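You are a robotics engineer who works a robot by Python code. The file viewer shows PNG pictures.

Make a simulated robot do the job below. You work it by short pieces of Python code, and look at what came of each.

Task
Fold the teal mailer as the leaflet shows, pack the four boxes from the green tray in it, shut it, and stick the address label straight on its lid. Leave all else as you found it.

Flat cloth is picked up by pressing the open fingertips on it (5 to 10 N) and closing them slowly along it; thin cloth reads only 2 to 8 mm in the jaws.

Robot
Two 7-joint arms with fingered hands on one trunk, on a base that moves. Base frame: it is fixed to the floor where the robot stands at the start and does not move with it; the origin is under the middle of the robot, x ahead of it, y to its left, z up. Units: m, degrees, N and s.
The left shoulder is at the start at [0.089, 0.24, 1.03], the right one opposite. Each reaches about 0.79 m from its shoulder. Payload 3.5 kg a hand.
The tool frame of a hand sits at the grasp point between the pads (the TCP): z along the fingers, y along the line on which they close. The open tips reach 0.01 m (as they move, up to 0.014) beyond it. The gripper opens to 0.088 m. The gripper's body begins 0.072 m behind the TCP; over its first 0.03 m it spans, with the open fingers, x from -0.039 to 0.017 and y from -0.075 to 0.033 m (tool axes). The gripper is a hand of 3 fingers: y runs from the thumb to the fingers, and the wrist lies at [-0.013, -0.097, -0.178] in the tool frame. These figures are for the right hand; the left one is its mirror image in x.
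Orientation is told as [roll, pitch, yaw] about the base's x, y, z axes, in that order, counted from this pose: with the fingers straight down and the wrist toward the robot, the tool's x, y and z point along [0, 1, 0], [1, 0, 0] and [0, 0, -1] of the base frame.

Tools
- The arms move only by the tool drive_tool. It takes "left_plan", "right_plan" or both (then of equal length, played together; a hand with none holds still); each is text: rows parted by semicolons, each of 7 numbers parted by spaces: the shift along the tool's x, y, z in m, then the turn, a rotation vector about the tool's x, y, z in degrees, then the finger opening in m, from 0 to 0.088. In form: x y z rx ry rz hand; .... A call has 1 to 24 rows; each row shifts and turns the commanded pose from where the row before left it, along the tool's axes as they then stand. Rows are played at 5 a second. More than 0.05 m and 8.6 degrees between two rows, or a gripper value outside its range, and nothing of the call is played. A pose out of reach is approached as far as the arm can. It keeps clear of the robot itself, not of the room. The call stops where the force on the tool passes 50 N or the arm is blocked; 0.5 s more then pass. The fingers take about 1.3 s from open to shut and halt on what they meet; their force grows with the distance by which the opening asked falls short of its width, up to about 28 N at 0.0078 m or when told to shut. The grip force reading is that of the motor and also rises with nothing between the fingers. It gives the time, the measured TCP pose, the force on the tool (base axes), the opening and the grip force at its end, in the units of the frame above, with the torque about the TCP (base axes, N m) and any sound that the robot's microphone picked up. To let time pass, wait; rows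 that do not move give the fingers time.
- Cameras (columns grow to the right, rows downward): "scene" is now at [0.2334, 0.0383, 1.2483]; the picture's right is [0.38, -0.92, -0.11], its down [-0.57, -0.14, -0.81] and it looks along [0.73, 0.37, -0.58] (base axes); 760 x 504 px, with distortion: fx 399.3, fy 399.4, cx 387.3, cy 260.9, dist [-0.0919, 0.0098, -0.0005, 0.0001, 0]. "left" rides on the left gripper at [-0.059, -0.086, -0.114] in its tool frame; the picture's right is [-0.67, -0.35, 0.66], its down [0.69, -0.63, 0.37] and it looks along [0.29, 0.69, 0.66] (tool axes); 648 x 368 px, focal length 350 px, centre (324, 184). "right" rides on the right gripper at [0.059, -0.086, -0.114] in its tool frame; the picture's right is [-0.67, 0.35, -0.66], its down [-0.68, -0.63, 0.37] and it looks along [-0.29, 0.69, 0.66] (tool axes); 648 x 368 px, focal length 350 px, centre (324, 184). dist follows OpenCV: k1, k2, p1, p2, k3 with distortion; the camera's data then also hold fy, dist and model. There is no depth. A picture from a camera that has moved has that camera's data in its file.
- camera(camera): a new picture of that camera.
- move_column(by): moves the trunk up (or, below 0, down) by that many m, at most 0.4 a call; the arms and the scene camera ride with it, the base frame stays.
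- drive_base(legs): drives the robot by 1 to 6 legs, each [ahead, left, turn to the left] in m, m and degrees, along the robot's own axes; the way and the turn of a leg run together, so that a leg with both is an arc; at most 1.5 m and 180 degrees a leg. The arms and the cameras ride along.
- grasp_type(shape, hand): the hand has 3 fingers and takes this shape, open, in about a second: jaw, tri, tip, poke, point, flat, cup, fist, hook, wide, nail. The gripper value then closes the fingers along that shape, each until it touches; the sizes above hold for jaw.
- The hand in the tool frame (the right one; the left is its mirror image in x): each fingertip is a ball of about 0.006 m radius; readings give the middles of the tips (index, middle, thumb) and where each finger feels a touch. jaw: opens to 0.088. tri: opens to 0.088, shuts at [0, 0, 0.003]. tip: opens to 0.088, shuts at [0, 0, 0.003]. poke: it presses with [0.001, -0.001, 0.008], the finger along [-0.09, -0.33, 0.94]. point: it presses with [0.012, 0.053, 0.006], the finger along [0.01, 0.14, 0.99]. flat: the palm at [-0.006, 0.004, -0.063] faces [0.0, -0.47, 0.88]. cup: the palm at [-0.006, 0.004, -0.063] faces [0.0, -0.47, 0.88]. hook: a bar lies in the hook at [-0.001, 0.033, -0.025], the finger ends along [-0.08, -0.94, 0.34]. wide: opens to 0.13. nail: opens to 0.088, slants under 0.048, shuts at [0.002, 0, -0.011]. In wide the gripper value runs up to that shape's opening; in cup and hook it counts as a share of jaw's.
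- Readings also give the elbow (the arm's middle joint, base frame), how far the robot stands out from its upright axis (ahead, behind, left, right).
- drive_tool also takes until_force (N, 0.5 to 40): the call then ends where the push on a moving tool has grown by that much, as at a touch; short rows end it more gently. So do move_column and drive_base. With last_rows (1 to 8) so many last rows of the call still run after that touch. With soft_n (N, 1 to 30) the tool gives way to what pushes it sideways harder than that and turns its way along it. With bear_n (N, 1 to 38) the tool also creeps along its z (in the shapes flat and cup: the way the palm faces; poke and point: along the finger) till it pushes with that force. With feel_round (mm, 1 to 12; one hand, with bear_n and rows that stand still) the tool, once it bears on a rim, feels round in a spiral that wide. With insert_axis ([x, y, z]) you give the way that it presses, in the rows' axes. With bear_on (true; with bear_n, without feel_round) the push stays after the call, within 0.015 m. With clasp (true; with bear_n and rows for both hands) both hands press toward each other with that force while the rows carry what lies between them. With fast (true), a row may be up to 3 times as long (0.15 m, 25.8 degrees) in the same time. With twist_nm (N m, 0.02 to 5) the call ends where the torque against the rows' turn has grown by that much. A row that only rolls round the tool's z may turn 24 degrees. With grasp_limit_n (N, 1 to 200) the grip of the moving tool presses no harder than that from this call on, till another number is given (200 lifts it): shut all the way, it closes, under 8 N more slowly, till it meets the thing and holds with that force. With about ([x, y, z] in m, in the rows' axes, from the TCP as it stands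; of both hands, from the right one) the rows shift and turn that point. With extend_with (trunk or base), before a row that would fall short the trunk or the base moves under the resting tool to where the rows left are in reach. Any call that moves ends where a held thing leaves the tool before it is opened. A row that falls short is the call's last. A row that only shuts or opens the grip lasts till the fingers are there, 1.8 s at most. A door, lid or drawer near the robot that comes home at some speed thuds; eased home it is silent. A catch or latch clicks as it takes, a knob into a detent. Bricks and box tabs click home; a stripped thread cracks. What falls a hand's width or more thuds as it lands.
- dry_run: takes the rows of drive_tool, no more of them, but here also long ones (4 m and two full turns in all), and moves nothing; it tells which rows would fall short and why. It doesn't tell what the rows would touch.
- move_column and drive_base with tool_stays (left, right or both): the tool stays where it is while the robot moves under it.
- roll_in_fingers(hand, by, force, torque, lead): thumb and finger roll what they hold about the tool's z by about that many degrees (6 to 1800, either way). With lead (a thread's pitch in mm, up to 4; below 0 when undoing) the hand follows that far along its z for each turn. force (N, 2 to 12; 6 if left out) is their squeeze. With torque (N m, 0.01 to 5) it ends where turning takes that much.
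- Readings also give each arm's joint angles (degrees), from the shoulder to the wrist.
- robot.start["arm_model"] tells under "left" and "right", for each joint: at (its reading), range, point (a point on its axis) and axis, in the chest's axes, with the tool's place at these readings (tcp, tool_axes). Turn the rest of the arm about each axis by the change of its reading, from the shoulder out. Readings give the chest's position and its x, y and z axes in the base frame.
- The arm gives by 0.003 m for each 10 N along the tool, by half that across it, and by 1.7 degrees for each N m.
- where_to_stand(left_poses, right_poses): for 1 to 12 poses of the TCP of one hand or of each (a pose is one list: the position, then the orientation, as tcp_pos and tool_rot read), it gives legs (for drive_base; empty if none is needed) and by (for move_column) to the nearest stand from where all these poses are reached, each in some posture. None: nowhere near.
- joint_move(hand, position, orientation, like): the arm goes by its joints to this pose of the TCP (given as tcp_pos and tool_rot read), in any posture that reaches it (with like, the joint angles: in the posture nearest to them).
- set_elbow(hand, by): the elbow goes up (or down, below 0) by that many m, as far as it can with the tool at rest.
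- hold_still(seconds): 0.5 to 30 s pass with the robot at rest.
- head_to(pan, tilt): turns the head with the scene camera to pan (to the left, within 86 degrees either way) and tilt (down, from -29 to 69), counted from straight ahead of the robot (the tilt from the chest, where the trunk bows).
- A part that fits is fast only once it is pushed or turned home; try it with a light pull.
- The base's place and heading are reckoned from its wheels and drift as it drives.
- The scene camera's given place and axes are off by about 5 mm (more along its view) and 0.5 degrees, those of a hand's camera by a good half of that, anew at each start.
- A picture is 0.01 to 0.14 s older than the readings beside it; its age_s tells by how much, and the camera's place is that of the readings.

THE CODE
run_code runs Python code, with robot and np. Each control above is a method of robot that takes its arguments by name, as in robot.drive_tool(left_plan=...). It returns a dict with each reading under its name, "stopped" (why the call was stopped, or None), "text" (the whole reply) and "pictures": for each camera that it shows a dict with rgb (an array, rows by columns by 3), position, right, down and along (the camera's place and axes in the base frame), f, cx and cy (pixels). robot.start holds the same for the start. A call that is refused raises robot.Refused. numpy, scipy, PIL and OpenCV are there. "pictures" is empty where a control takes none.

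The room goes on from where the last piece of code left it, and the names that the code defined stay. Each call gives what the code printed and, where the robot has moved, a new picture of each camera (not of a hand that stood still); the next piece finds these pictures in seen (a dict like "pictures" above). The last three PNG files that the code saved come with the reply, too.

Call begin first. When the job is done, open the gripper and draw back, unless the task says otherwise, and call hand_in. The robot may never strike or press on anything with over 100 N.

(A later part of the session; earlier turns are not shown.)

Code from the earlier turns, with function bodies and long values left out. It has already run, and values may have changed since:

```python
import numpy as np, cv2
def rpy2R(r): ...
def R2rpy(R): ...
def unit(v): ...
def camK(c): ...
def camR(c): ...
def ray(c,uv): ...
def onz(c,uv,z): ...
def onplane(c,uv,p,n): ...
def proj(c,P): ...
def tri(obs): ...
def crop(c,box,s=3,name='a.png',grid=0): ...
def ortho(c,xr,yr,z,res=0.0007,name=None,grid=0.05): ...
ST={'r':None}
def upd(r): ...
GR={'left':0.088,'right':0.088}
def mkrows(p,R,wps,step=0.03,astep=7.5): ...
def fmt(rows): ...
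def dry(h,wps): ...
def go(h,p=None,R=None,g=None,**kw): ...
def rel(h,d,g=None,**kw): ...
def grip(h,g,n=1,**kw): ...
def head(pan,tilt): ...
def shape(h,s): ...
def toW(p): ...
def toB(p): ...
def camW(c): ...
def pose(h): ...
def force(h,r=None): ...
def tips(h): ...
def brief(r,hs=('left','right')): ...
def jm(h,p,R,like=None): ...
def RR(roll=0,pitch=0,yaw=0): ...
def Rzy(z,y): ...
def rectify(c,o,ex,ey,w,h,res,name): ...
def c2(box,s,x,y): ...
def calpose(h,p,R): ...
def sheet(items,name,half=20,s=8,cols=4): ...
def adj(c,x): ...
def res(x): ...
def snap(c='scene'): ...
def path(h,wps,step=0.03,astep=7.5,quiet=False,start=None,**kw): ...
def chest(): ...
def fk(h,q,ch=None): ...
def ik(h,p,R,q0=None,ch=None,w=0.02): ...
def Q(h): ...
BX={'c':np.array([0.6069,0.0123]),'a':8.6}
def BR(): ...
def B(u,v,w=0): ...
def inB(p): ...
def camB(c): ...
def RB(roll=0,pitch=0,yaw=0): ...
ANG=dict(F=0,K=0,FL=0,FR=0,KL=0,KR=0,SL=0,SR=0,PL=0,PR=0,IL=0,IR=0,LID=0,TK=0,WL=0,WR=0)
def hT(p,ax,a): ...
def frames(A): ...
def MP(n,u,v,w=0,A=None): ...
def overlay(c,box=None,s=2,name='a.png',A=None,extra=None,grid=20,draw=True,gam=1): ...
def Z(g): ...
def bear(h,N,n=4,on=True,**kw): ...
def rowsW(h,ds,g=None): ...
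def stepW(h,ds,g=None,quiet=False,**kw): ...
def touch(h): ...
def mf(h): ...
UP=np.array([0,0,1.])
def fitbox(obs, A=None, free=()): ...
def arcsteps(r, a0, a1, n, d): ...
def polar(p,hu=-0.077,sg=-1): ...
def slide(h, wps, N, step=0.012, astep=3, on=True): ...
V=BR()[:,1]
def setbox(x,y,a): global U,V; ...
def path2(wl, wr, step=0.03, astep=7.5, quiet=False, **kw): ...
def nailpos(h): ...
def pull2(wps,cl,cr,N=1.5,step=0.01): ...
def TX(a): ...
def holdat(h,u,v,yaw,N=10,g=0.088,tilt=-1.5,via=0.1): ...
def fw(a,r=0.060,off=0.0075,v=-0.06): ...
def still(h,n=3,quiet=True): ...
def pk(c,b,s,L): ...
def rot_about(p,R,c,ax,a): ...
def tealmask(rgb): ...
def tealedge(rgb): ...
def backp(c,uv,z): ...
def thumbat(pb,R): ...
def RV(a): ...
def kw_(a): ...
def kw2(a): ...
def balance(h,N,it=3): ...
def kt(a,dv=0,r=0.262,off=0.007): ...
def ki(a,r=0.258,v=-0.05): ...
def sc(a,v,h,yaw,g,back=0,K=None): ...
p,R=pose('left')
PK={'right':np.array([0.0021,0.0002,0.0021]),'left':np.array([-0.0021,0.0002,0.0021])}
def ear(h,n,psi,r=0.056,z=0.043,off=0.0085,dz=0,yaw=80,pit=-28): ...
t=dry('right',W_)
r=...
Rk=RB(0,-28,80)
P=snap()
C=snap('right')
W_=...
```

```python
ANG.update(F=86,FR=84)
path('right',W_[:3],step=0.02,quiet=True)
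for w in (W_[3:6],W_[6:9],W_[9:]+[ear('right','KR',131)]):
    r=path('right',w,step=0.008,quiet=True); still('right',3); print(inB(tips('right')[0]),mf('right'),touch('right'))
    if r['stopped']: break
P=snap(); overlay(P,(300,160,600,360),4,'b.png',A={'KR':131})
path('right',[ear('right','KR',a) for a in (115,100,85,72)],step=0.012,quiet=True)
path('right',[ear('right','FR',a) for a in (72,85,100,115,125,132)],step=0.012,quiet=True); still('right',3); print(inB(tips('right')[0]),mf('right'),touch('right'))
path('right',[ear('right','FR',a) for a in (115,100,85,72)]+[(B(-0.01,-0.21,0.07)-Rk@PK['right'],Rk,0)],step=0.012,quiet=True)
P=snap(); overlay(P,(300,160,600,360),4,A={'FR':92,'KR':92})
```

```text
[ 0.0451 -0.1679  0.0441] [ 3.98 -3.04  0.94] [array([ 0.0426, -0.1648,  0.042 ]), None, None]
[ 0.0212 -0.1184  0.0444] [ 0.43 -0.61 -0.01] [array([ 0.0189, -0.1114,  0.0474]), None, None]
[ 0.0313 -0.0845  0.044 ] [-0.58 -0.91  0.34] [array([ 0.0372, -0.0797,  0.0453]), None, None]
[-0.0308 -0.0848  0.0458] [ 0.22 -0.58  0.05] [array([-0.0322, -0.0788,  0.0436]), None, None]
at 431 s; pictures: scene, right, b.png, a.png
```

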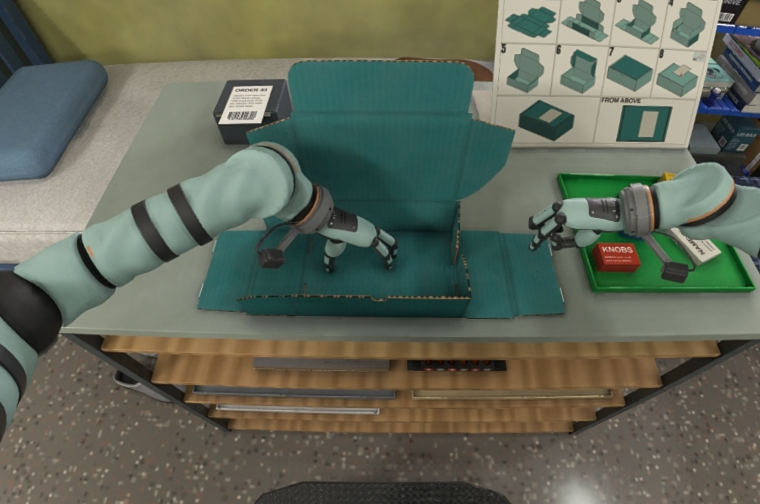

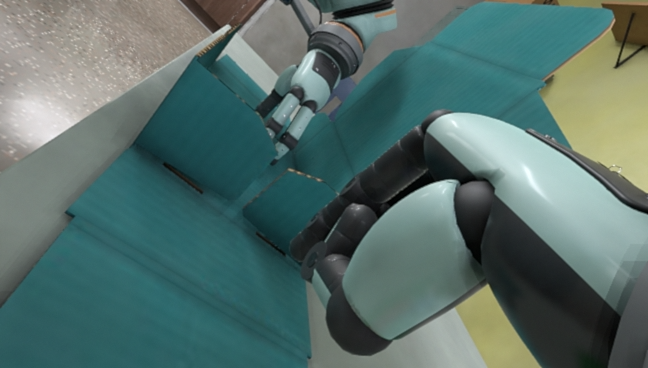

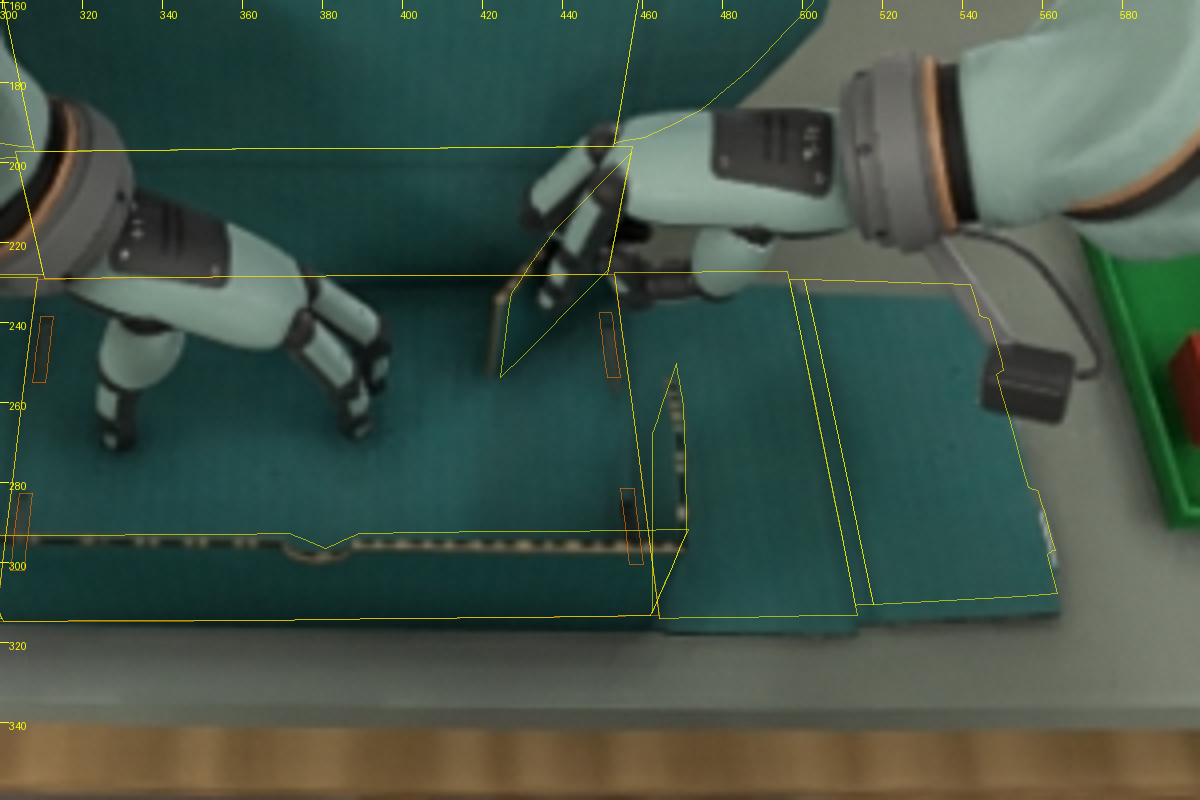

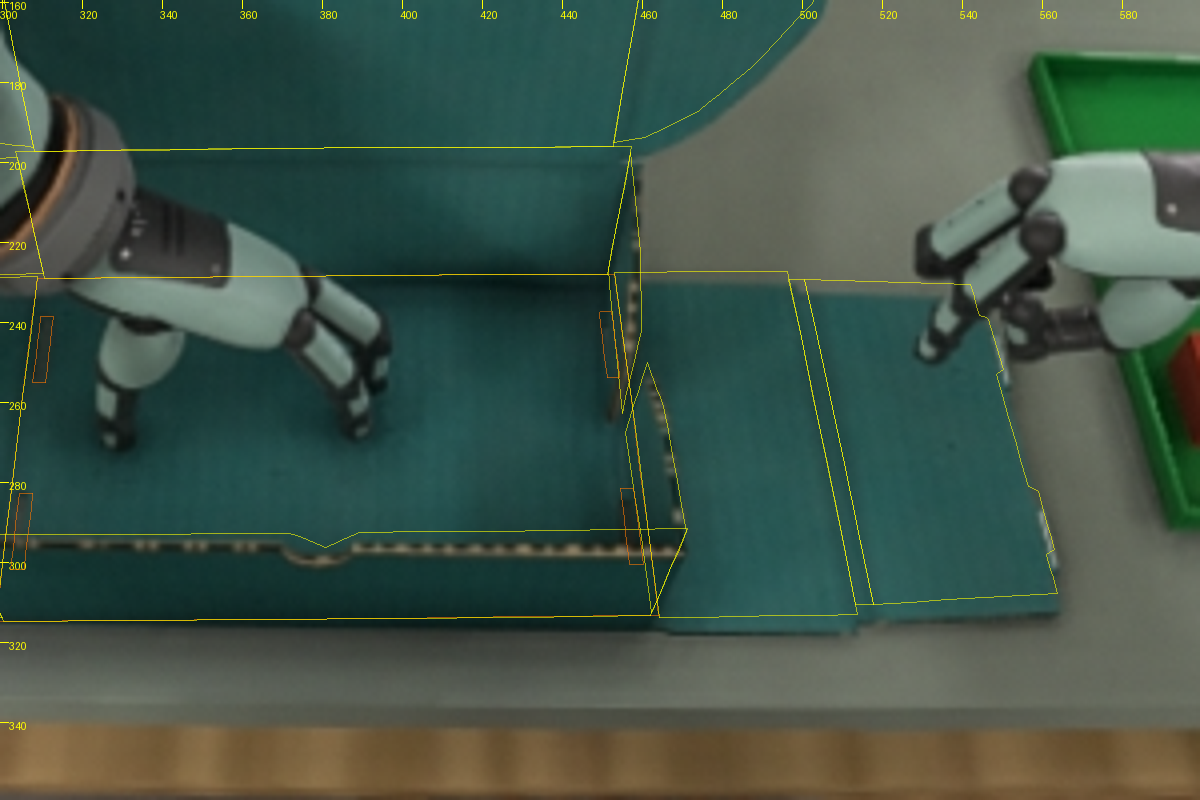

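```python
p,R=pose('left')
path('left',[(p+[0,0,0.095],R,0.075),(B(-0.06,0.26,0.14),RB(0,-15,-75),0.06)],quiet=True)
shape('left','poke'); GR['left']=0
rel('right',[0,0,0.08],quiet=True)
shape('right','jaw')
Rh=RB(0,0,85)@TX(-1.5)
print(ik('right',B(0,-0.2,0.16),Rh))
jm('right',B(-0.02,-0.22,0.16),Rh,like=[50,45,-30,90,110,-85,-20])
ANG.update(FR=93,KR=95,K=90,F=84.5)
P=snap(); overlay(P,(150,40,620,400),3,draw=False)
```

```text
(array([  50.,   49.,  -15.,   99.,  129., -114.,   -4.]), 0.0, 0.0, array([ 0.28, -0.39,  1.02]))
t=441.3 stop=None
 R p=[ 0.4698 -0.1806  0.9796] rot=[-0.1 -1.5 85.8] F=[ 1.4 -0.5 -0.9] T=[ 0.01 -0.01  0.  ] gap=0.0824 gf=0.1
  q [50.1, 64.2, -26.0, 104.1, 133.2, -96.0, -14.1] elbow [ 0.2459 -0.4412  1.0739]
at 441 s; pictures: scene, right, left, a.png
```

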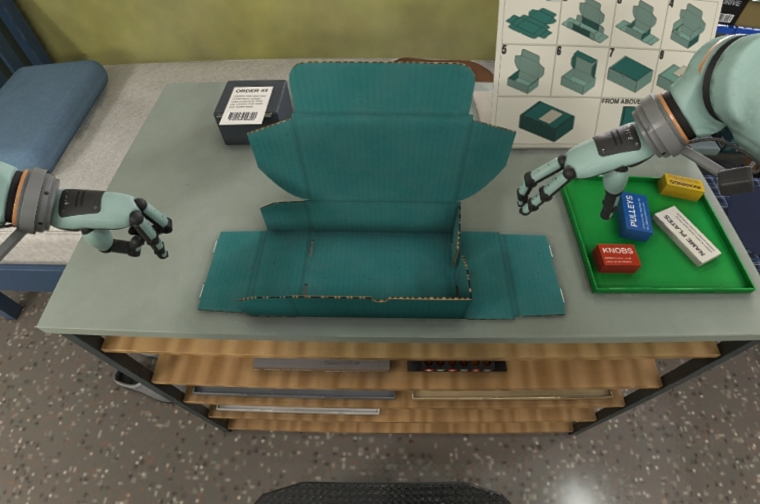

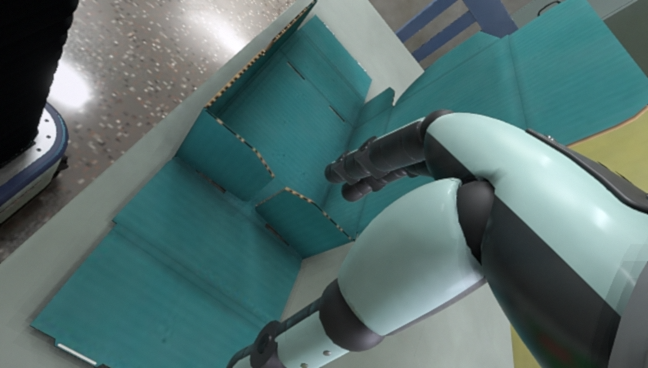

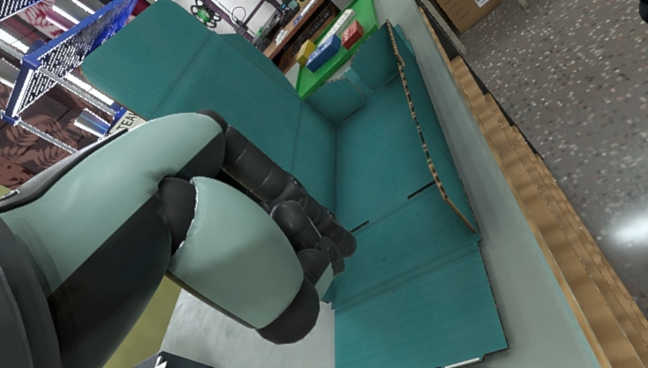

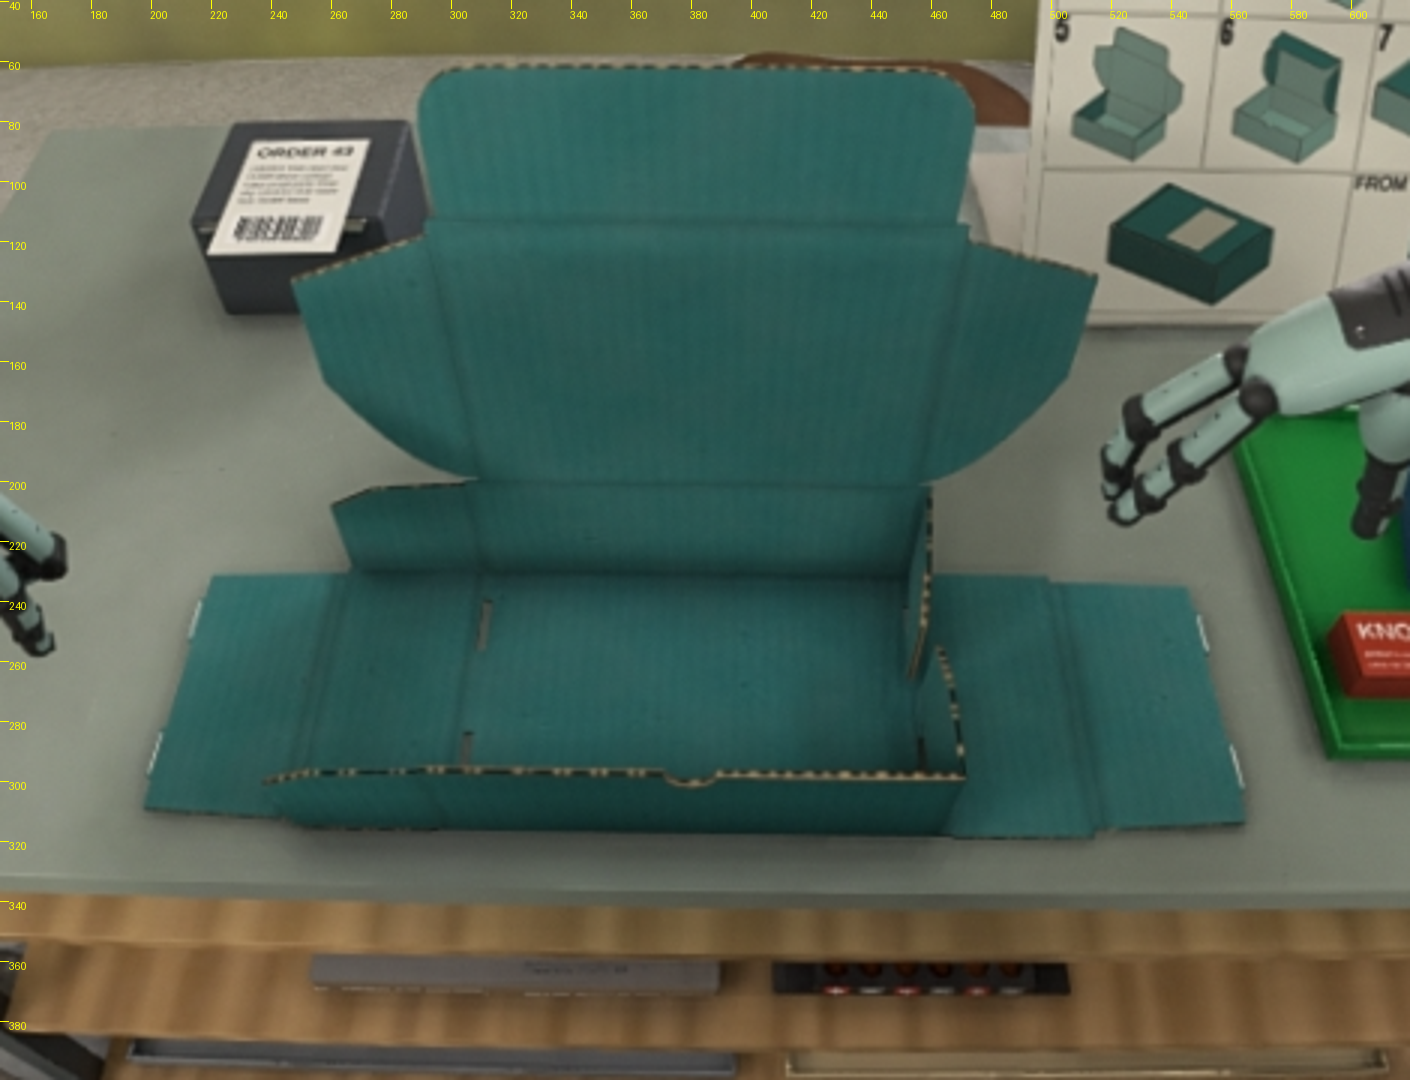

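```python
fitbox(pk(P,(150,40),3,[('IR',-.071,-.2645,1244,822),('IR',.071,-.2645,1187,587),('IL',-.071,.2645,144,808),('IL',.071,.2645,213,575),('B',.025,.1115,482,651),('KL',.130,.187,332,506),('WL',.27,.169,292,281),('WR',.27,-.169,1098,275),('LID',.299,.1075,425,220),('LID',.299,-.1075,968,226),('F',-.148,-.1145,963,776),('FL',-.13,.187,264,781),('FR',-.13,-.187,939,649),('KR',.08,-.187,912,679)]),free=('K','LID','F','WR','FR','KR'))
setbox(*BX['c'],BX['a'])
holdat('right',-0.005,-0.025,85,12,g=0.075,tilt=-1.5,via=0.13)
balance('right',12)
```

```text
box {'c': array([0.4833, 0.0388]), 'a': np.float64(-0.5176933575397252)} {'K': 88.2, 'LID': 2.3, 'F': 84.0, 'WR': -8.0, 'FR': 91.7, 'KR': 94.6} res [ 0.1  0.7 -0.8  0.5  0.8  0.5  1.1  0.7  0.  -0.5  0.1 -1.1 -0.6 -0.2  0.2 -0.1 -0.8  0.1  0.2 -0.3  0.4 -0.1 -0.4  0.3 -0.  -1.5 -0.1  1. ]
over [-0.004  -0.0243  0.023 ] [ 52.9  32.7 -43.8  94.7  96.7 -80.8  -7.5]
t=447.4 stop=None
 R p=[0.4759 0.0145 0.8315] rot=[ 0.1 -1.1 84.5] F=[ 0.4 -0.1 12.8] T=[-0.22 -0.   -0.04] gap=0.0745 gf=0.1
  left_mean force: [0.15, 0.05, 0.25]
  right_mean force: [0.19, 0.45, 9.91]
  right_still pressing with: 12
  right_touch: [None, [-0.0089, 0.0445, 0.0097], [0.0025, -0.05, 0.0078]]
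  right joints allow a turn about the tool's z of: [130.0, -220.0]
t=448.8 stop=None
 R p=[0.4761 0.0142 0.8319] rot=[ 0.  -1.4 84.5] F=[ 0.7 -2.2 10.7] T=[ 0.04 -0.06 -0.03] gap=0.0744 gf=0.1
  left_mean force: [-0.09, 0.11, 0.19]
  right_mean force: [0.53, -1.08, 11.67]
  right_still pressing with: 12
  right_touch: [None, [-0.0079, 0.0442, 0.0102], [0.0018, -0.0494, 0.0076]]
  right joints allow a turn about the tool's z of: [130.0, -220.0]
at 449 s; pictures: scene, right
```

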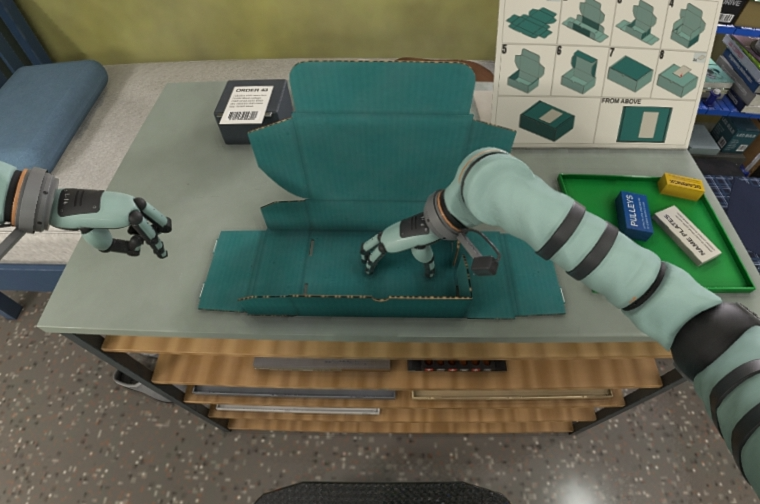

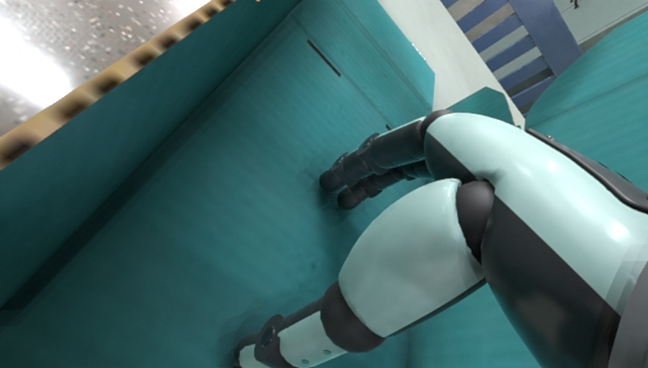

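```python
Rk=RB(0,-28,-80)
W1=[ear('left','FL',-22,dz=0.06),ear('left','FL',-22)]+[ear('left','FL',a) for a in (0,20,40,60,80,95,110,122,132)]
t=dry('left',W1); print(t)
assert t.startswith('every')
path('left',W1[:2],quiet=True); print(Q('left'),toW(ST['r']['left_elbow']))
for w in (W1[2:5],W1[5:8],W1[8:]):
    r=path('left',w,step=0.008,quiet=True); still('left',3); print(inB(tips('left')[0]),mf('left'),touch('left'))
    assert not r['stopped']
path('left',[ear('left','FL',a) for a in (115,100,85,72)]+[(B(-0.01,0.21,0.05)-Rk@PK['left'],Rk,0)],step=0.012,quiet=True)
W2=[(B(0.03,0.22,0.04)-Rk@PK['left'],Rk,0),(B(0.105,0.215,0.03)-Rk@PK['left'],Rk,0),ear('left','KL',-15,r=0.06,z=0.03)]+[ear('left','KL',a,r=0.06 if a<50 else 0.056,z=0.03 if a<70 else 0.04) for a in (0,20,40,60,80,95,110,122,130)]
t=dry('left',W2); print(t)
assert t.startswith('every')
path('left',W2[:3],step=0.02,quiet=True)
for w in (W2[3:6],W2[6:9],W2[9:]):
    r=path('left',w,step=0.008,quiet=True); still('left',3); print(inB(tips('left')[0]),mf('left'),touch('left'))
    assert not r['stopped']
path('left',[ear('left','KL',a) for a in (115,100,85,72)]+[(B(0.0,0.21,0.07)-Rk@PK['left'],Rk,0)],step=0.012,quiet=True)
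ANG.update(FL=92,KL=93)
P=snap(); overlay(P,(180,160,480,360),4)
```

```text
every row is in reach
left fingertips at the last pose, as now bent (base frame): [[0.471, 0.163, 0.865], [0.468, 0.187, 0.901], [0.459, 0.178, 0.895]]
[ 15.4  61.5 -22.8 116.3 128.3 -56.2 -49.8] [0.1212 0.5276 0.9941]
[-0.049   0.1633  0.0432] [-0.84  0.75  0.12] [array([-0.0434,  0.1607,  0.0399]), None, None]
[-0.0173  0.1153  0.0475] [-0.07  0.99  0.13] [array([-0.0194,  0.1077,  0.0497]), None, None]
[-0.0308  0.0828  0.0426] [0.56 0.57 0.38] [array([-0.035 ,  0.0819,  0.0589]), None, None]
every row is in reach
left fingertips at the last pose, as now bent (base frame): [[0.525, 0.184, 0.86], [0.521, 0.21, 0.896], [0.512, 0.2, 0.891]]
[0.0456 0.1649 0.0332] [ 0.39  0.53 -0.16] [array([0.0383, 0.1647, 0.0524]), None, None]
[0.0211 0.1187 0.0414] [-0.17  0.54 -0.23] [array([0.0208, 0.1129, 0.0366]), None, None]
[0.0303 0.0838 0.0419] [-0.27  0.95  0.69] [array([0.0359, 0.0795, 0.0393]), array([0.0423, 0.086 , 0.0673]), None]
at 478 s; pictures: scene, left, a.png
```

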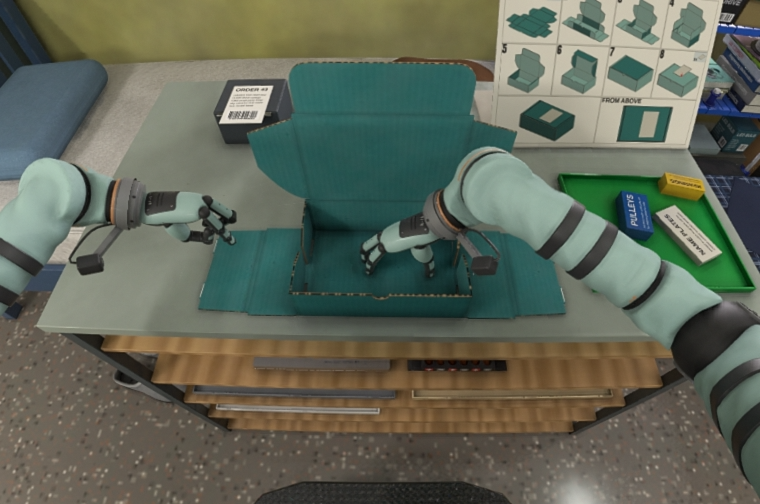

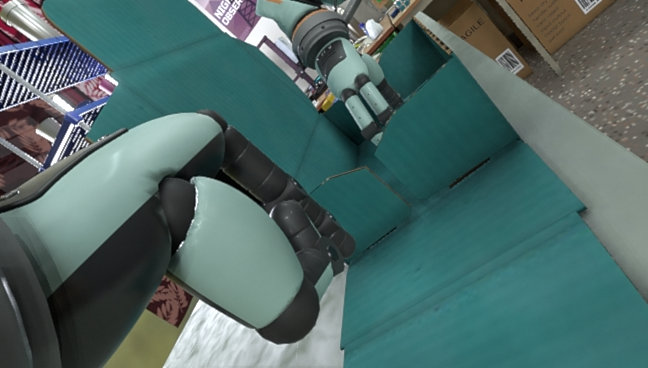

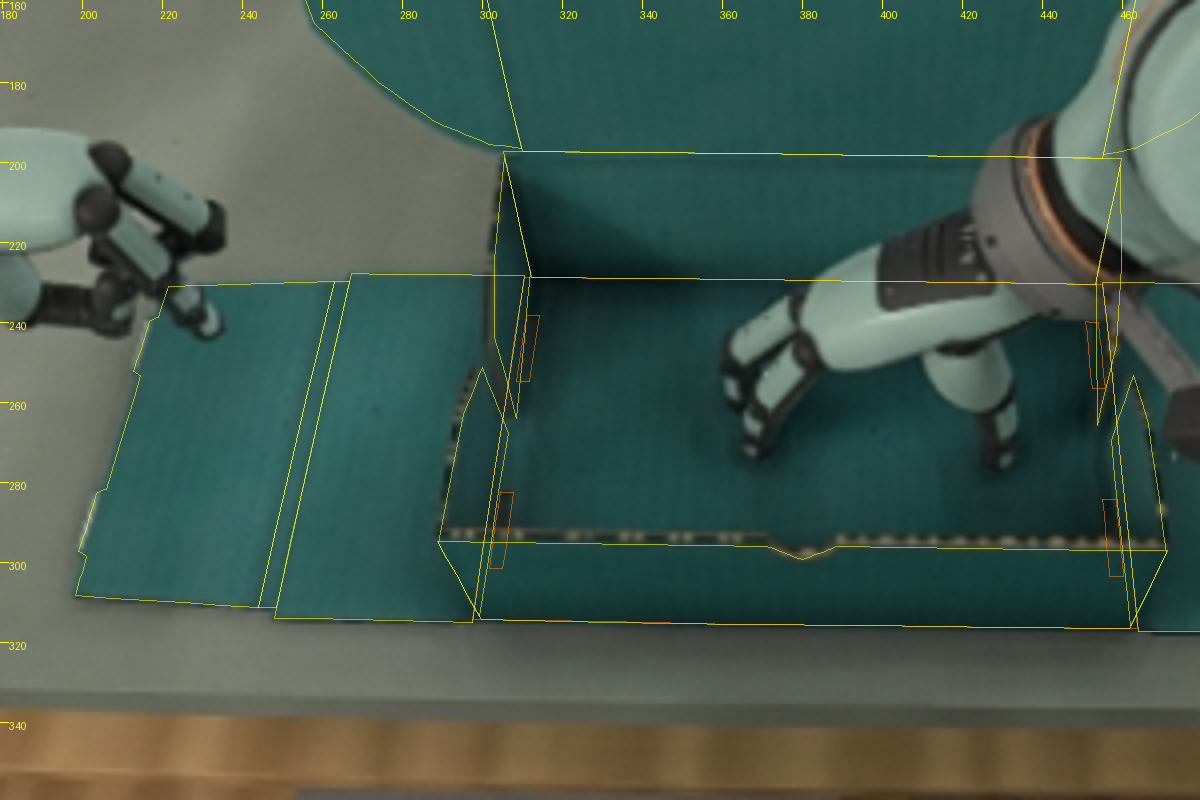

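```python
ANG.update(FL=91,KL=90.5,F=86.5,K=89.5)
Rn=RB(0,-45,-25)
def pk_(pb,R,h='left'): return (B(*pb)-R@PK[h],R,0.0)
W_=[pk_((0.0,0.2,0.16),RB(0,-35,-55)),pk_((0.05,0.118,0.17),Rn),pk_((0.088,0.118,0.17),Rn)]
t=dry('left',W_); print(t); assert t.startswith('every')
path('left',W_[:2],quiet=True); path('left',W_[2:],step=0.008,quiet=True); still('left',3); print(mf('left'),touch('left'))
path('left',[W_[1],pk_((-0.02,0.30,0.12),RB(0,-18,-85))],quiet=True)
shape('left','nail'); grip('left',0.044)
p,R=pose('right')
path('right',[(p+[0,0,0.10],R,0.05),(B(-0.075,-0.035,0.115),RB(),0.03)],quiet=True)
print(Q('right'))
P=snap(); overlay(P,(150,40,620,400),3,A={'K':87.5,'LID':0.5})
```

```text
every row is in reach
left fingertips at the last pose, as now bent (base frame): [[0.569, 0.237, 0.99], [0.538, 0.249, 1.018], [0.541, 0.236, 1.014]]
[ 0.03  0.07 -0.23] None
t=487.9 stop=None
 L p=[0.4683 0.3375 0.9435] rot=[ -0.1 -18.4 -85.5] F=[0.1 0.7 0.1] T=[ 0.02 -0.03 -0.02] gap=0.0435 gf=0.0
  left_mean force: [-0.11, -0.06, 0.01]
  right_mean force: [0.2, -0.36, 12.72]
  right_still pressing with: 12
  right_touch: [None, [-0.0083, 0.0438, 0.0101], [0.0013, -0.0492, 0.0077]]
  left joints allow a turn about the tool's z of: [30.0, -60.0]
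t=488.8 stop=stopped in row 3 (right hand): the held thing left the tool; the commanded pose is now the measured one
 R p=[0.4769 0.0125 0.855 ] rot=[ 0.  -0.8 84.5] F=[-0.6 -1.3 -0.5] T=[-0.02 -0.02 -0.01] gap=0.0417 gf=28.2
  right joints allow a turn about the tool's z of: [130.0, -230.0]
  stopped in row 3 (right hand): the held thing left the tool; the commanded pose is now the measured one
[ 54.2  33.9 -44.6  96.   97.6 -81.1  -5.7]
at 489 s; pictures: scene, right, left, a.png
```

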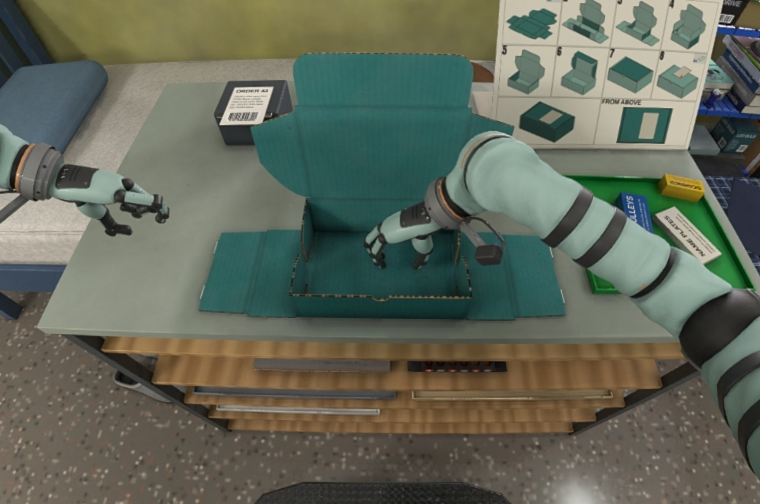

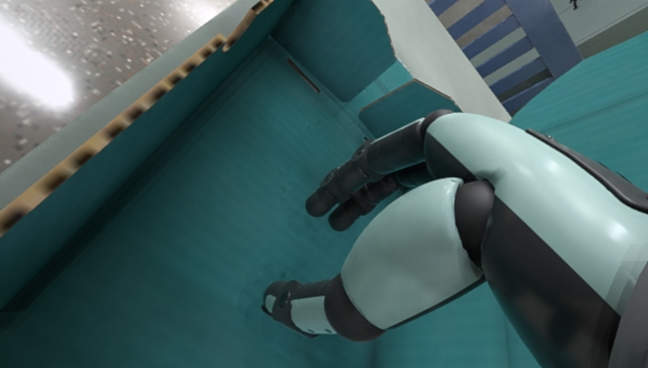

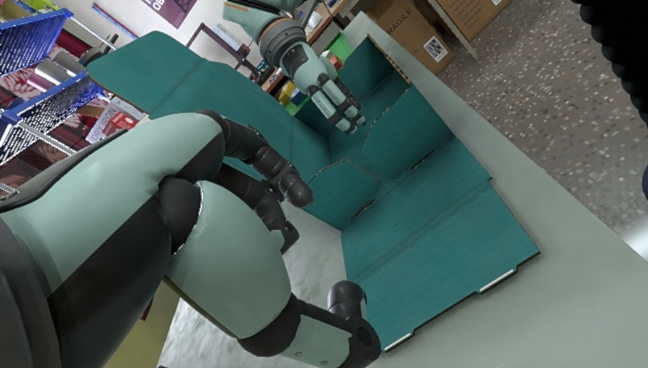

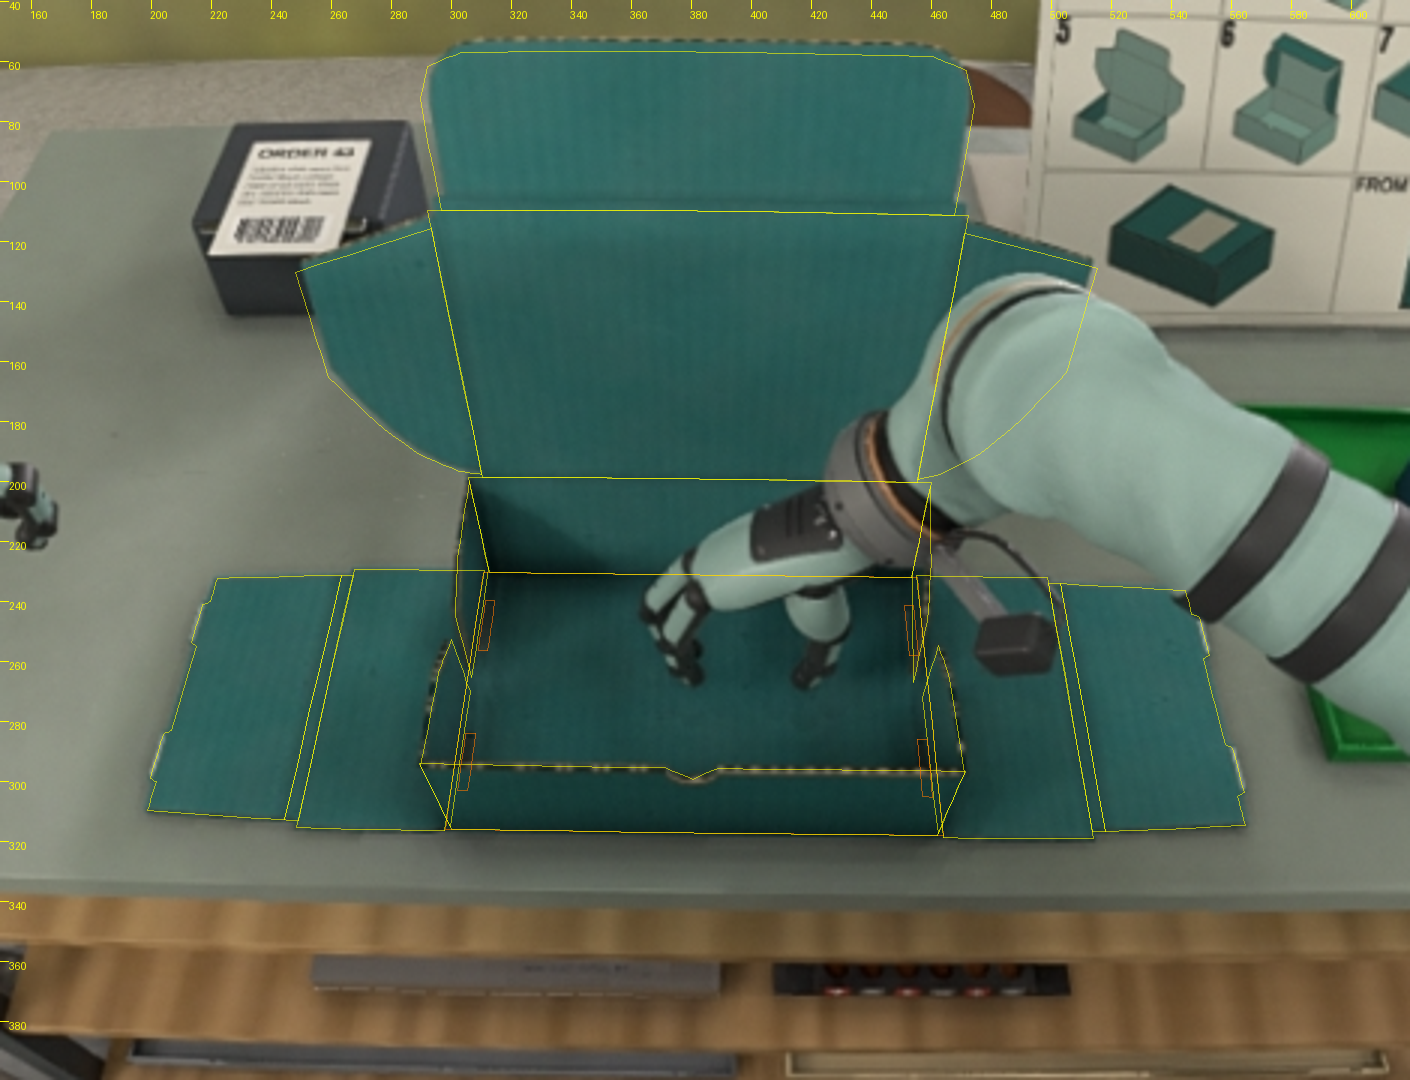

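```python
ANG.update(K=87,LID=-0.5)
p,R=pose('right')
path('right',[(p+[-0.01,0,0.08],R,0.045),(B(-0.081,-0.035,0.11),RB(),0.03),(B(-0.081,-0.035,0.057),RB(0,-3,0),0.03)])
grip('right',0.0,grasp_limit_n=10)
PR0=pose('right')
path('right',[rot_about(*PR0,B(0.078,0,0),V,a)+(0.0,) for a in (5,10,14)],step=0.01,astep=2.5)
Rl=RB(0,-18,-90); thL=np.array([-0.0004,-0.0286,-0.0111])
path('left',[(B(-0.03,0.295,0.05)-Rl@thL,Rl,0.044),(B(-0.03,0.29,0.0145)-Rl@thL,Rl,0.044)],step=0.015)
print(inB(tips('left')),Q('left'),toW(ST['r']['left_elbow']))
P=snap(); C=snap('left'); crop(C,(0,0,648,368),2,'b.png',grid=20)
```

```text
t=493.4 stop=None
 R p=[0.4028 0.0078 0.8769] rot=[ 0.1 -3.2 -0.4] F=[-0.7  0.3 -0.1] T=[-0.01 -0.01  0.  ] gap=0.0287 gf=0.0
  right joints allow a turn about the tool's z of: [10.0, -340.0]
t=494.9 stop=None
 R p=[0.4042 0.0058 0.8758] rot=[ 0.1 -3.2 -0.4] F=[-0.1 -0.8  0.3] T=[ 0.01 -0.03 -0.02] gap=0.0 gf=10.4
  left_mean force: [-0.04, -0.12, 0.14]
  right_mean force: [0.31, 0.16, -0.02]
  right_touch: [[0.0051, 0.0001, 0.0034], [-0.0094, -0.0002, 0.002], [-0.0004, -0.0022, 0.0027]]
  right joints allow a turn about the tool's z of: [10.0, -340.0]
t=496.6 stop=None
 R p=[0.4222 0.0045 0.9134] rot=[ 0.  10.7 -0.4] F=[-0.3 -0.2 -0.8] T=[ 0.01  0.03 -0.01] gap=0.0 gf=10.1
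  right_touch: [[0.004, 0.0002, 0.0033], [-0.0093, 0.0014, 0.0032], [0.0002, -0.0027, 0.0019]]
  right joints allow a turn about the tool's z of: [70.0, -150.0]
t=498.9 stop=None
 L p=[0.4574 0.2998 0.8336] rot=[  0.  -18.1 -90.6] F=[0.9 0.9 1.8] T=[-0.02  0.02  0.  ] gap=0.0439 gf=0.1
  left_touch: [[-0.0032, 0.0259, -0.0038], None, None]
  right_touch: [[0.0043, 0.0003, 0.0034], [-0.0104, 0.0007, 0.0026], [-0.0004, -0.0032, 0.0016]]
  left joints allow a turn about the tool's z of: [190.0, -50.0]
[[-0.0289  0.2374  0.032 ]
 [-0.0203  0.2762  0.0495]
 [-0.0291  0.2916  0.0154]] [ 32.8  61.  -30.2  85.8 144.4 -84.6 -59.3] [0.1901 0.515  1.0153]
at 499 s; pictures: scene, right, left, b.png
```

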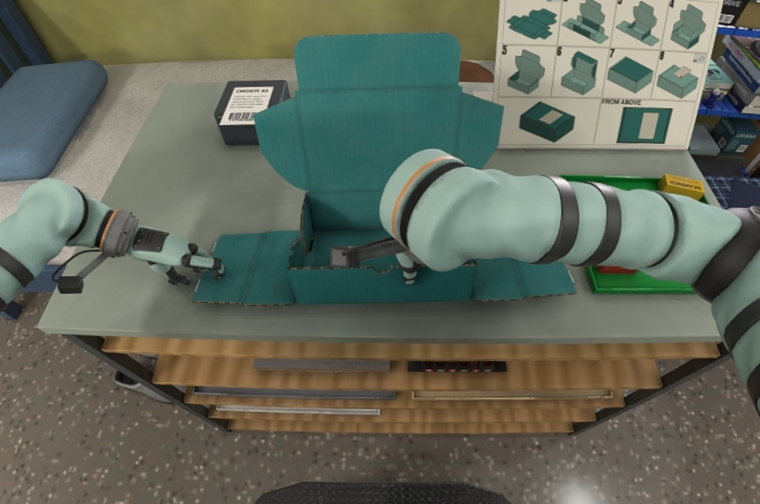

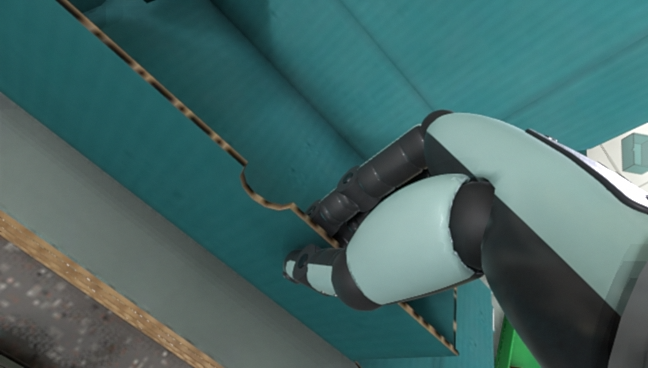

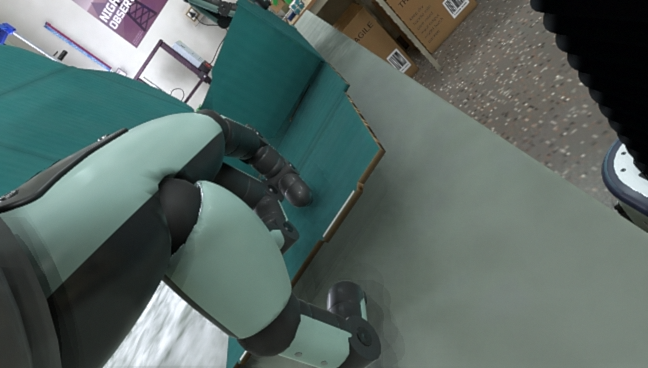

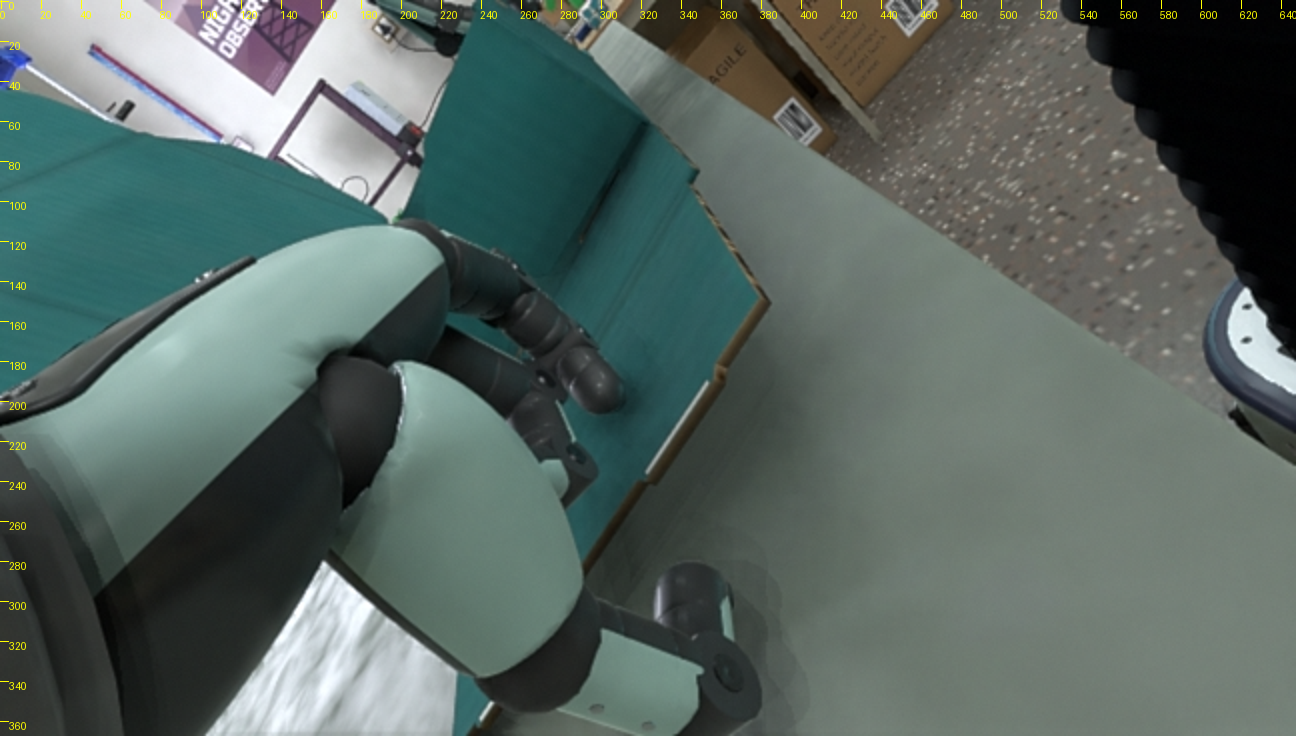

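```python
Rl=RB(0,-23,-90)
path('left',[(B(-0.03,0.288,0.015)-Rl@thL,Rl,0.044),(B(-0.03,0.251,0.015)-Rl@thL,Rl,0.044),(B(-0.028,0.250,0.019)-Rl@thL,Rl,0.044)],step=0.006,until_force=2.5)
print(inB(tips('left')),touch('left'))
path('right',[rot_about(*PR0,B(0.078,0,0),V,a)+(0.0,) for a in (10,5,0.3)],step=0.01,astep=2.5,quiet=True)
grip('right',0.04)
rel('right',[0,0,0.05],quiet=True)
print(touch('left'))
R=RB(0,0,85)@TX(-1.5)
path('right',[(B(-0.02,-0.038,0.115),R,0.062),(B(-0.003,-0.038,0.10),R,0.062),(B(-0.003,-0.038,0.035),R,0.062)],quiet=True)
stepW('right',[-UP*0.004]*8,until_force=4,quiet=True); bear('right',14,n=5); balance('right',14)
P=snap(); overlay(P,(150,40,620,400),3,A={'SL':8})
```

```text
t=501.5 stop=stopped in row 9 (left hand): the force on the tool changed by as much as was asked; the commanded pose now lies on the row's line, as far along as the tool got
 L p=[0.4557 0.2584 0.8362] rot=[  0.3 -23.1 -90.7] F=[0.4 1.6 0.1] T=[ 0.02 -0.01 -0.02] gap=0.0446 gf=0.1
  left_touch: [None, None, [0.0011, -0.0364, -0.0261]]
  right_touch: [[0.0048, -0.0001, 0.0031], [-0.0104, 0.001, 0.003], [-0.0011, -0.0021, 0.0013]]
  left joints allow a turn about the tool's z of: [190.0, -50.0]
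  stopped in row 9 (left hand): the force on the tool changed by as much as was asked; the commanded pose now lies on the row's line, as far along as the tool got
[[-0.0303  0.1976  0.0366]
 [-0.0218  0.2379  0.0507]
 [-0.0294  0.25    0.0141]] [None, None, array([-0.0285,  0.2631,  0.0256])]
t=504.8 stop=None
 R p=[0.4045 0.0048 0.8756] rot=[ 0.  -2.6 -0.7] F=[ 0.9 -0.5 -0.1] T=[ 0.03 -0.01  0.  ] gap=0.0396 gf=0.1
  left_mean force: [-0.13, 0.56, -0.43]
  left_touch: [None, None, [0.0005, -0.0248, -0.0174]]
  right_mean force: [0.33, -0.74, 0.36]
  right joints allow a turn about the tool's z of: [10.0, -330.0]
[None, None, array([-0.0298,  0.2502,  0.02  ])]
t=512.7 stop=None
 R p=[0.4796 0.0002 0.8326] rot=[-0.1 -0.9 84.6] F=[-0.6 -2.8 13.7] T=[-0.57  0.11 -0.01] gap=0.0567 gf=0.1
  left_mean force: [0.04, -0.03, -0.51]
  left_touch: [None, None, [0.0001, -0.0246, -0.0152]]
  right_mean force: [-0.49, 0.44, 12.84]
  right_still pressing with: 14
  right_touch: [None, None, [0.0037, -0.0411, 0.0091]]
  right joints allow a turn about the tool's z of: [140.0, -220.0]
t=513.8 stop=None
 R p=[0.4795 0.0011 0.8317] rot=[-0.2 -0.3 84.4] F=[-1.  -0.9 13.2] T=[-0.07 -0.02 -0.03] gap=0.0611 gf=0.0
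  left_mean force: [-0.2, 0.23, -0.39]
  left_touch: [None, None, [0.0003, -0.0247, -0.0174]]
  right_mean force: [-0.48, -1.07, 13.7]
  right_still pressing with: 14
  right_touch: [None, [-0.0084, 0.0347, 0.0099], [0.004, -0.0424, 0.0093]]
  right joints allow a turn about the tool's z of: [140.0, -220.0]
at 514 s; pictures: scene, right, left, a.png
```

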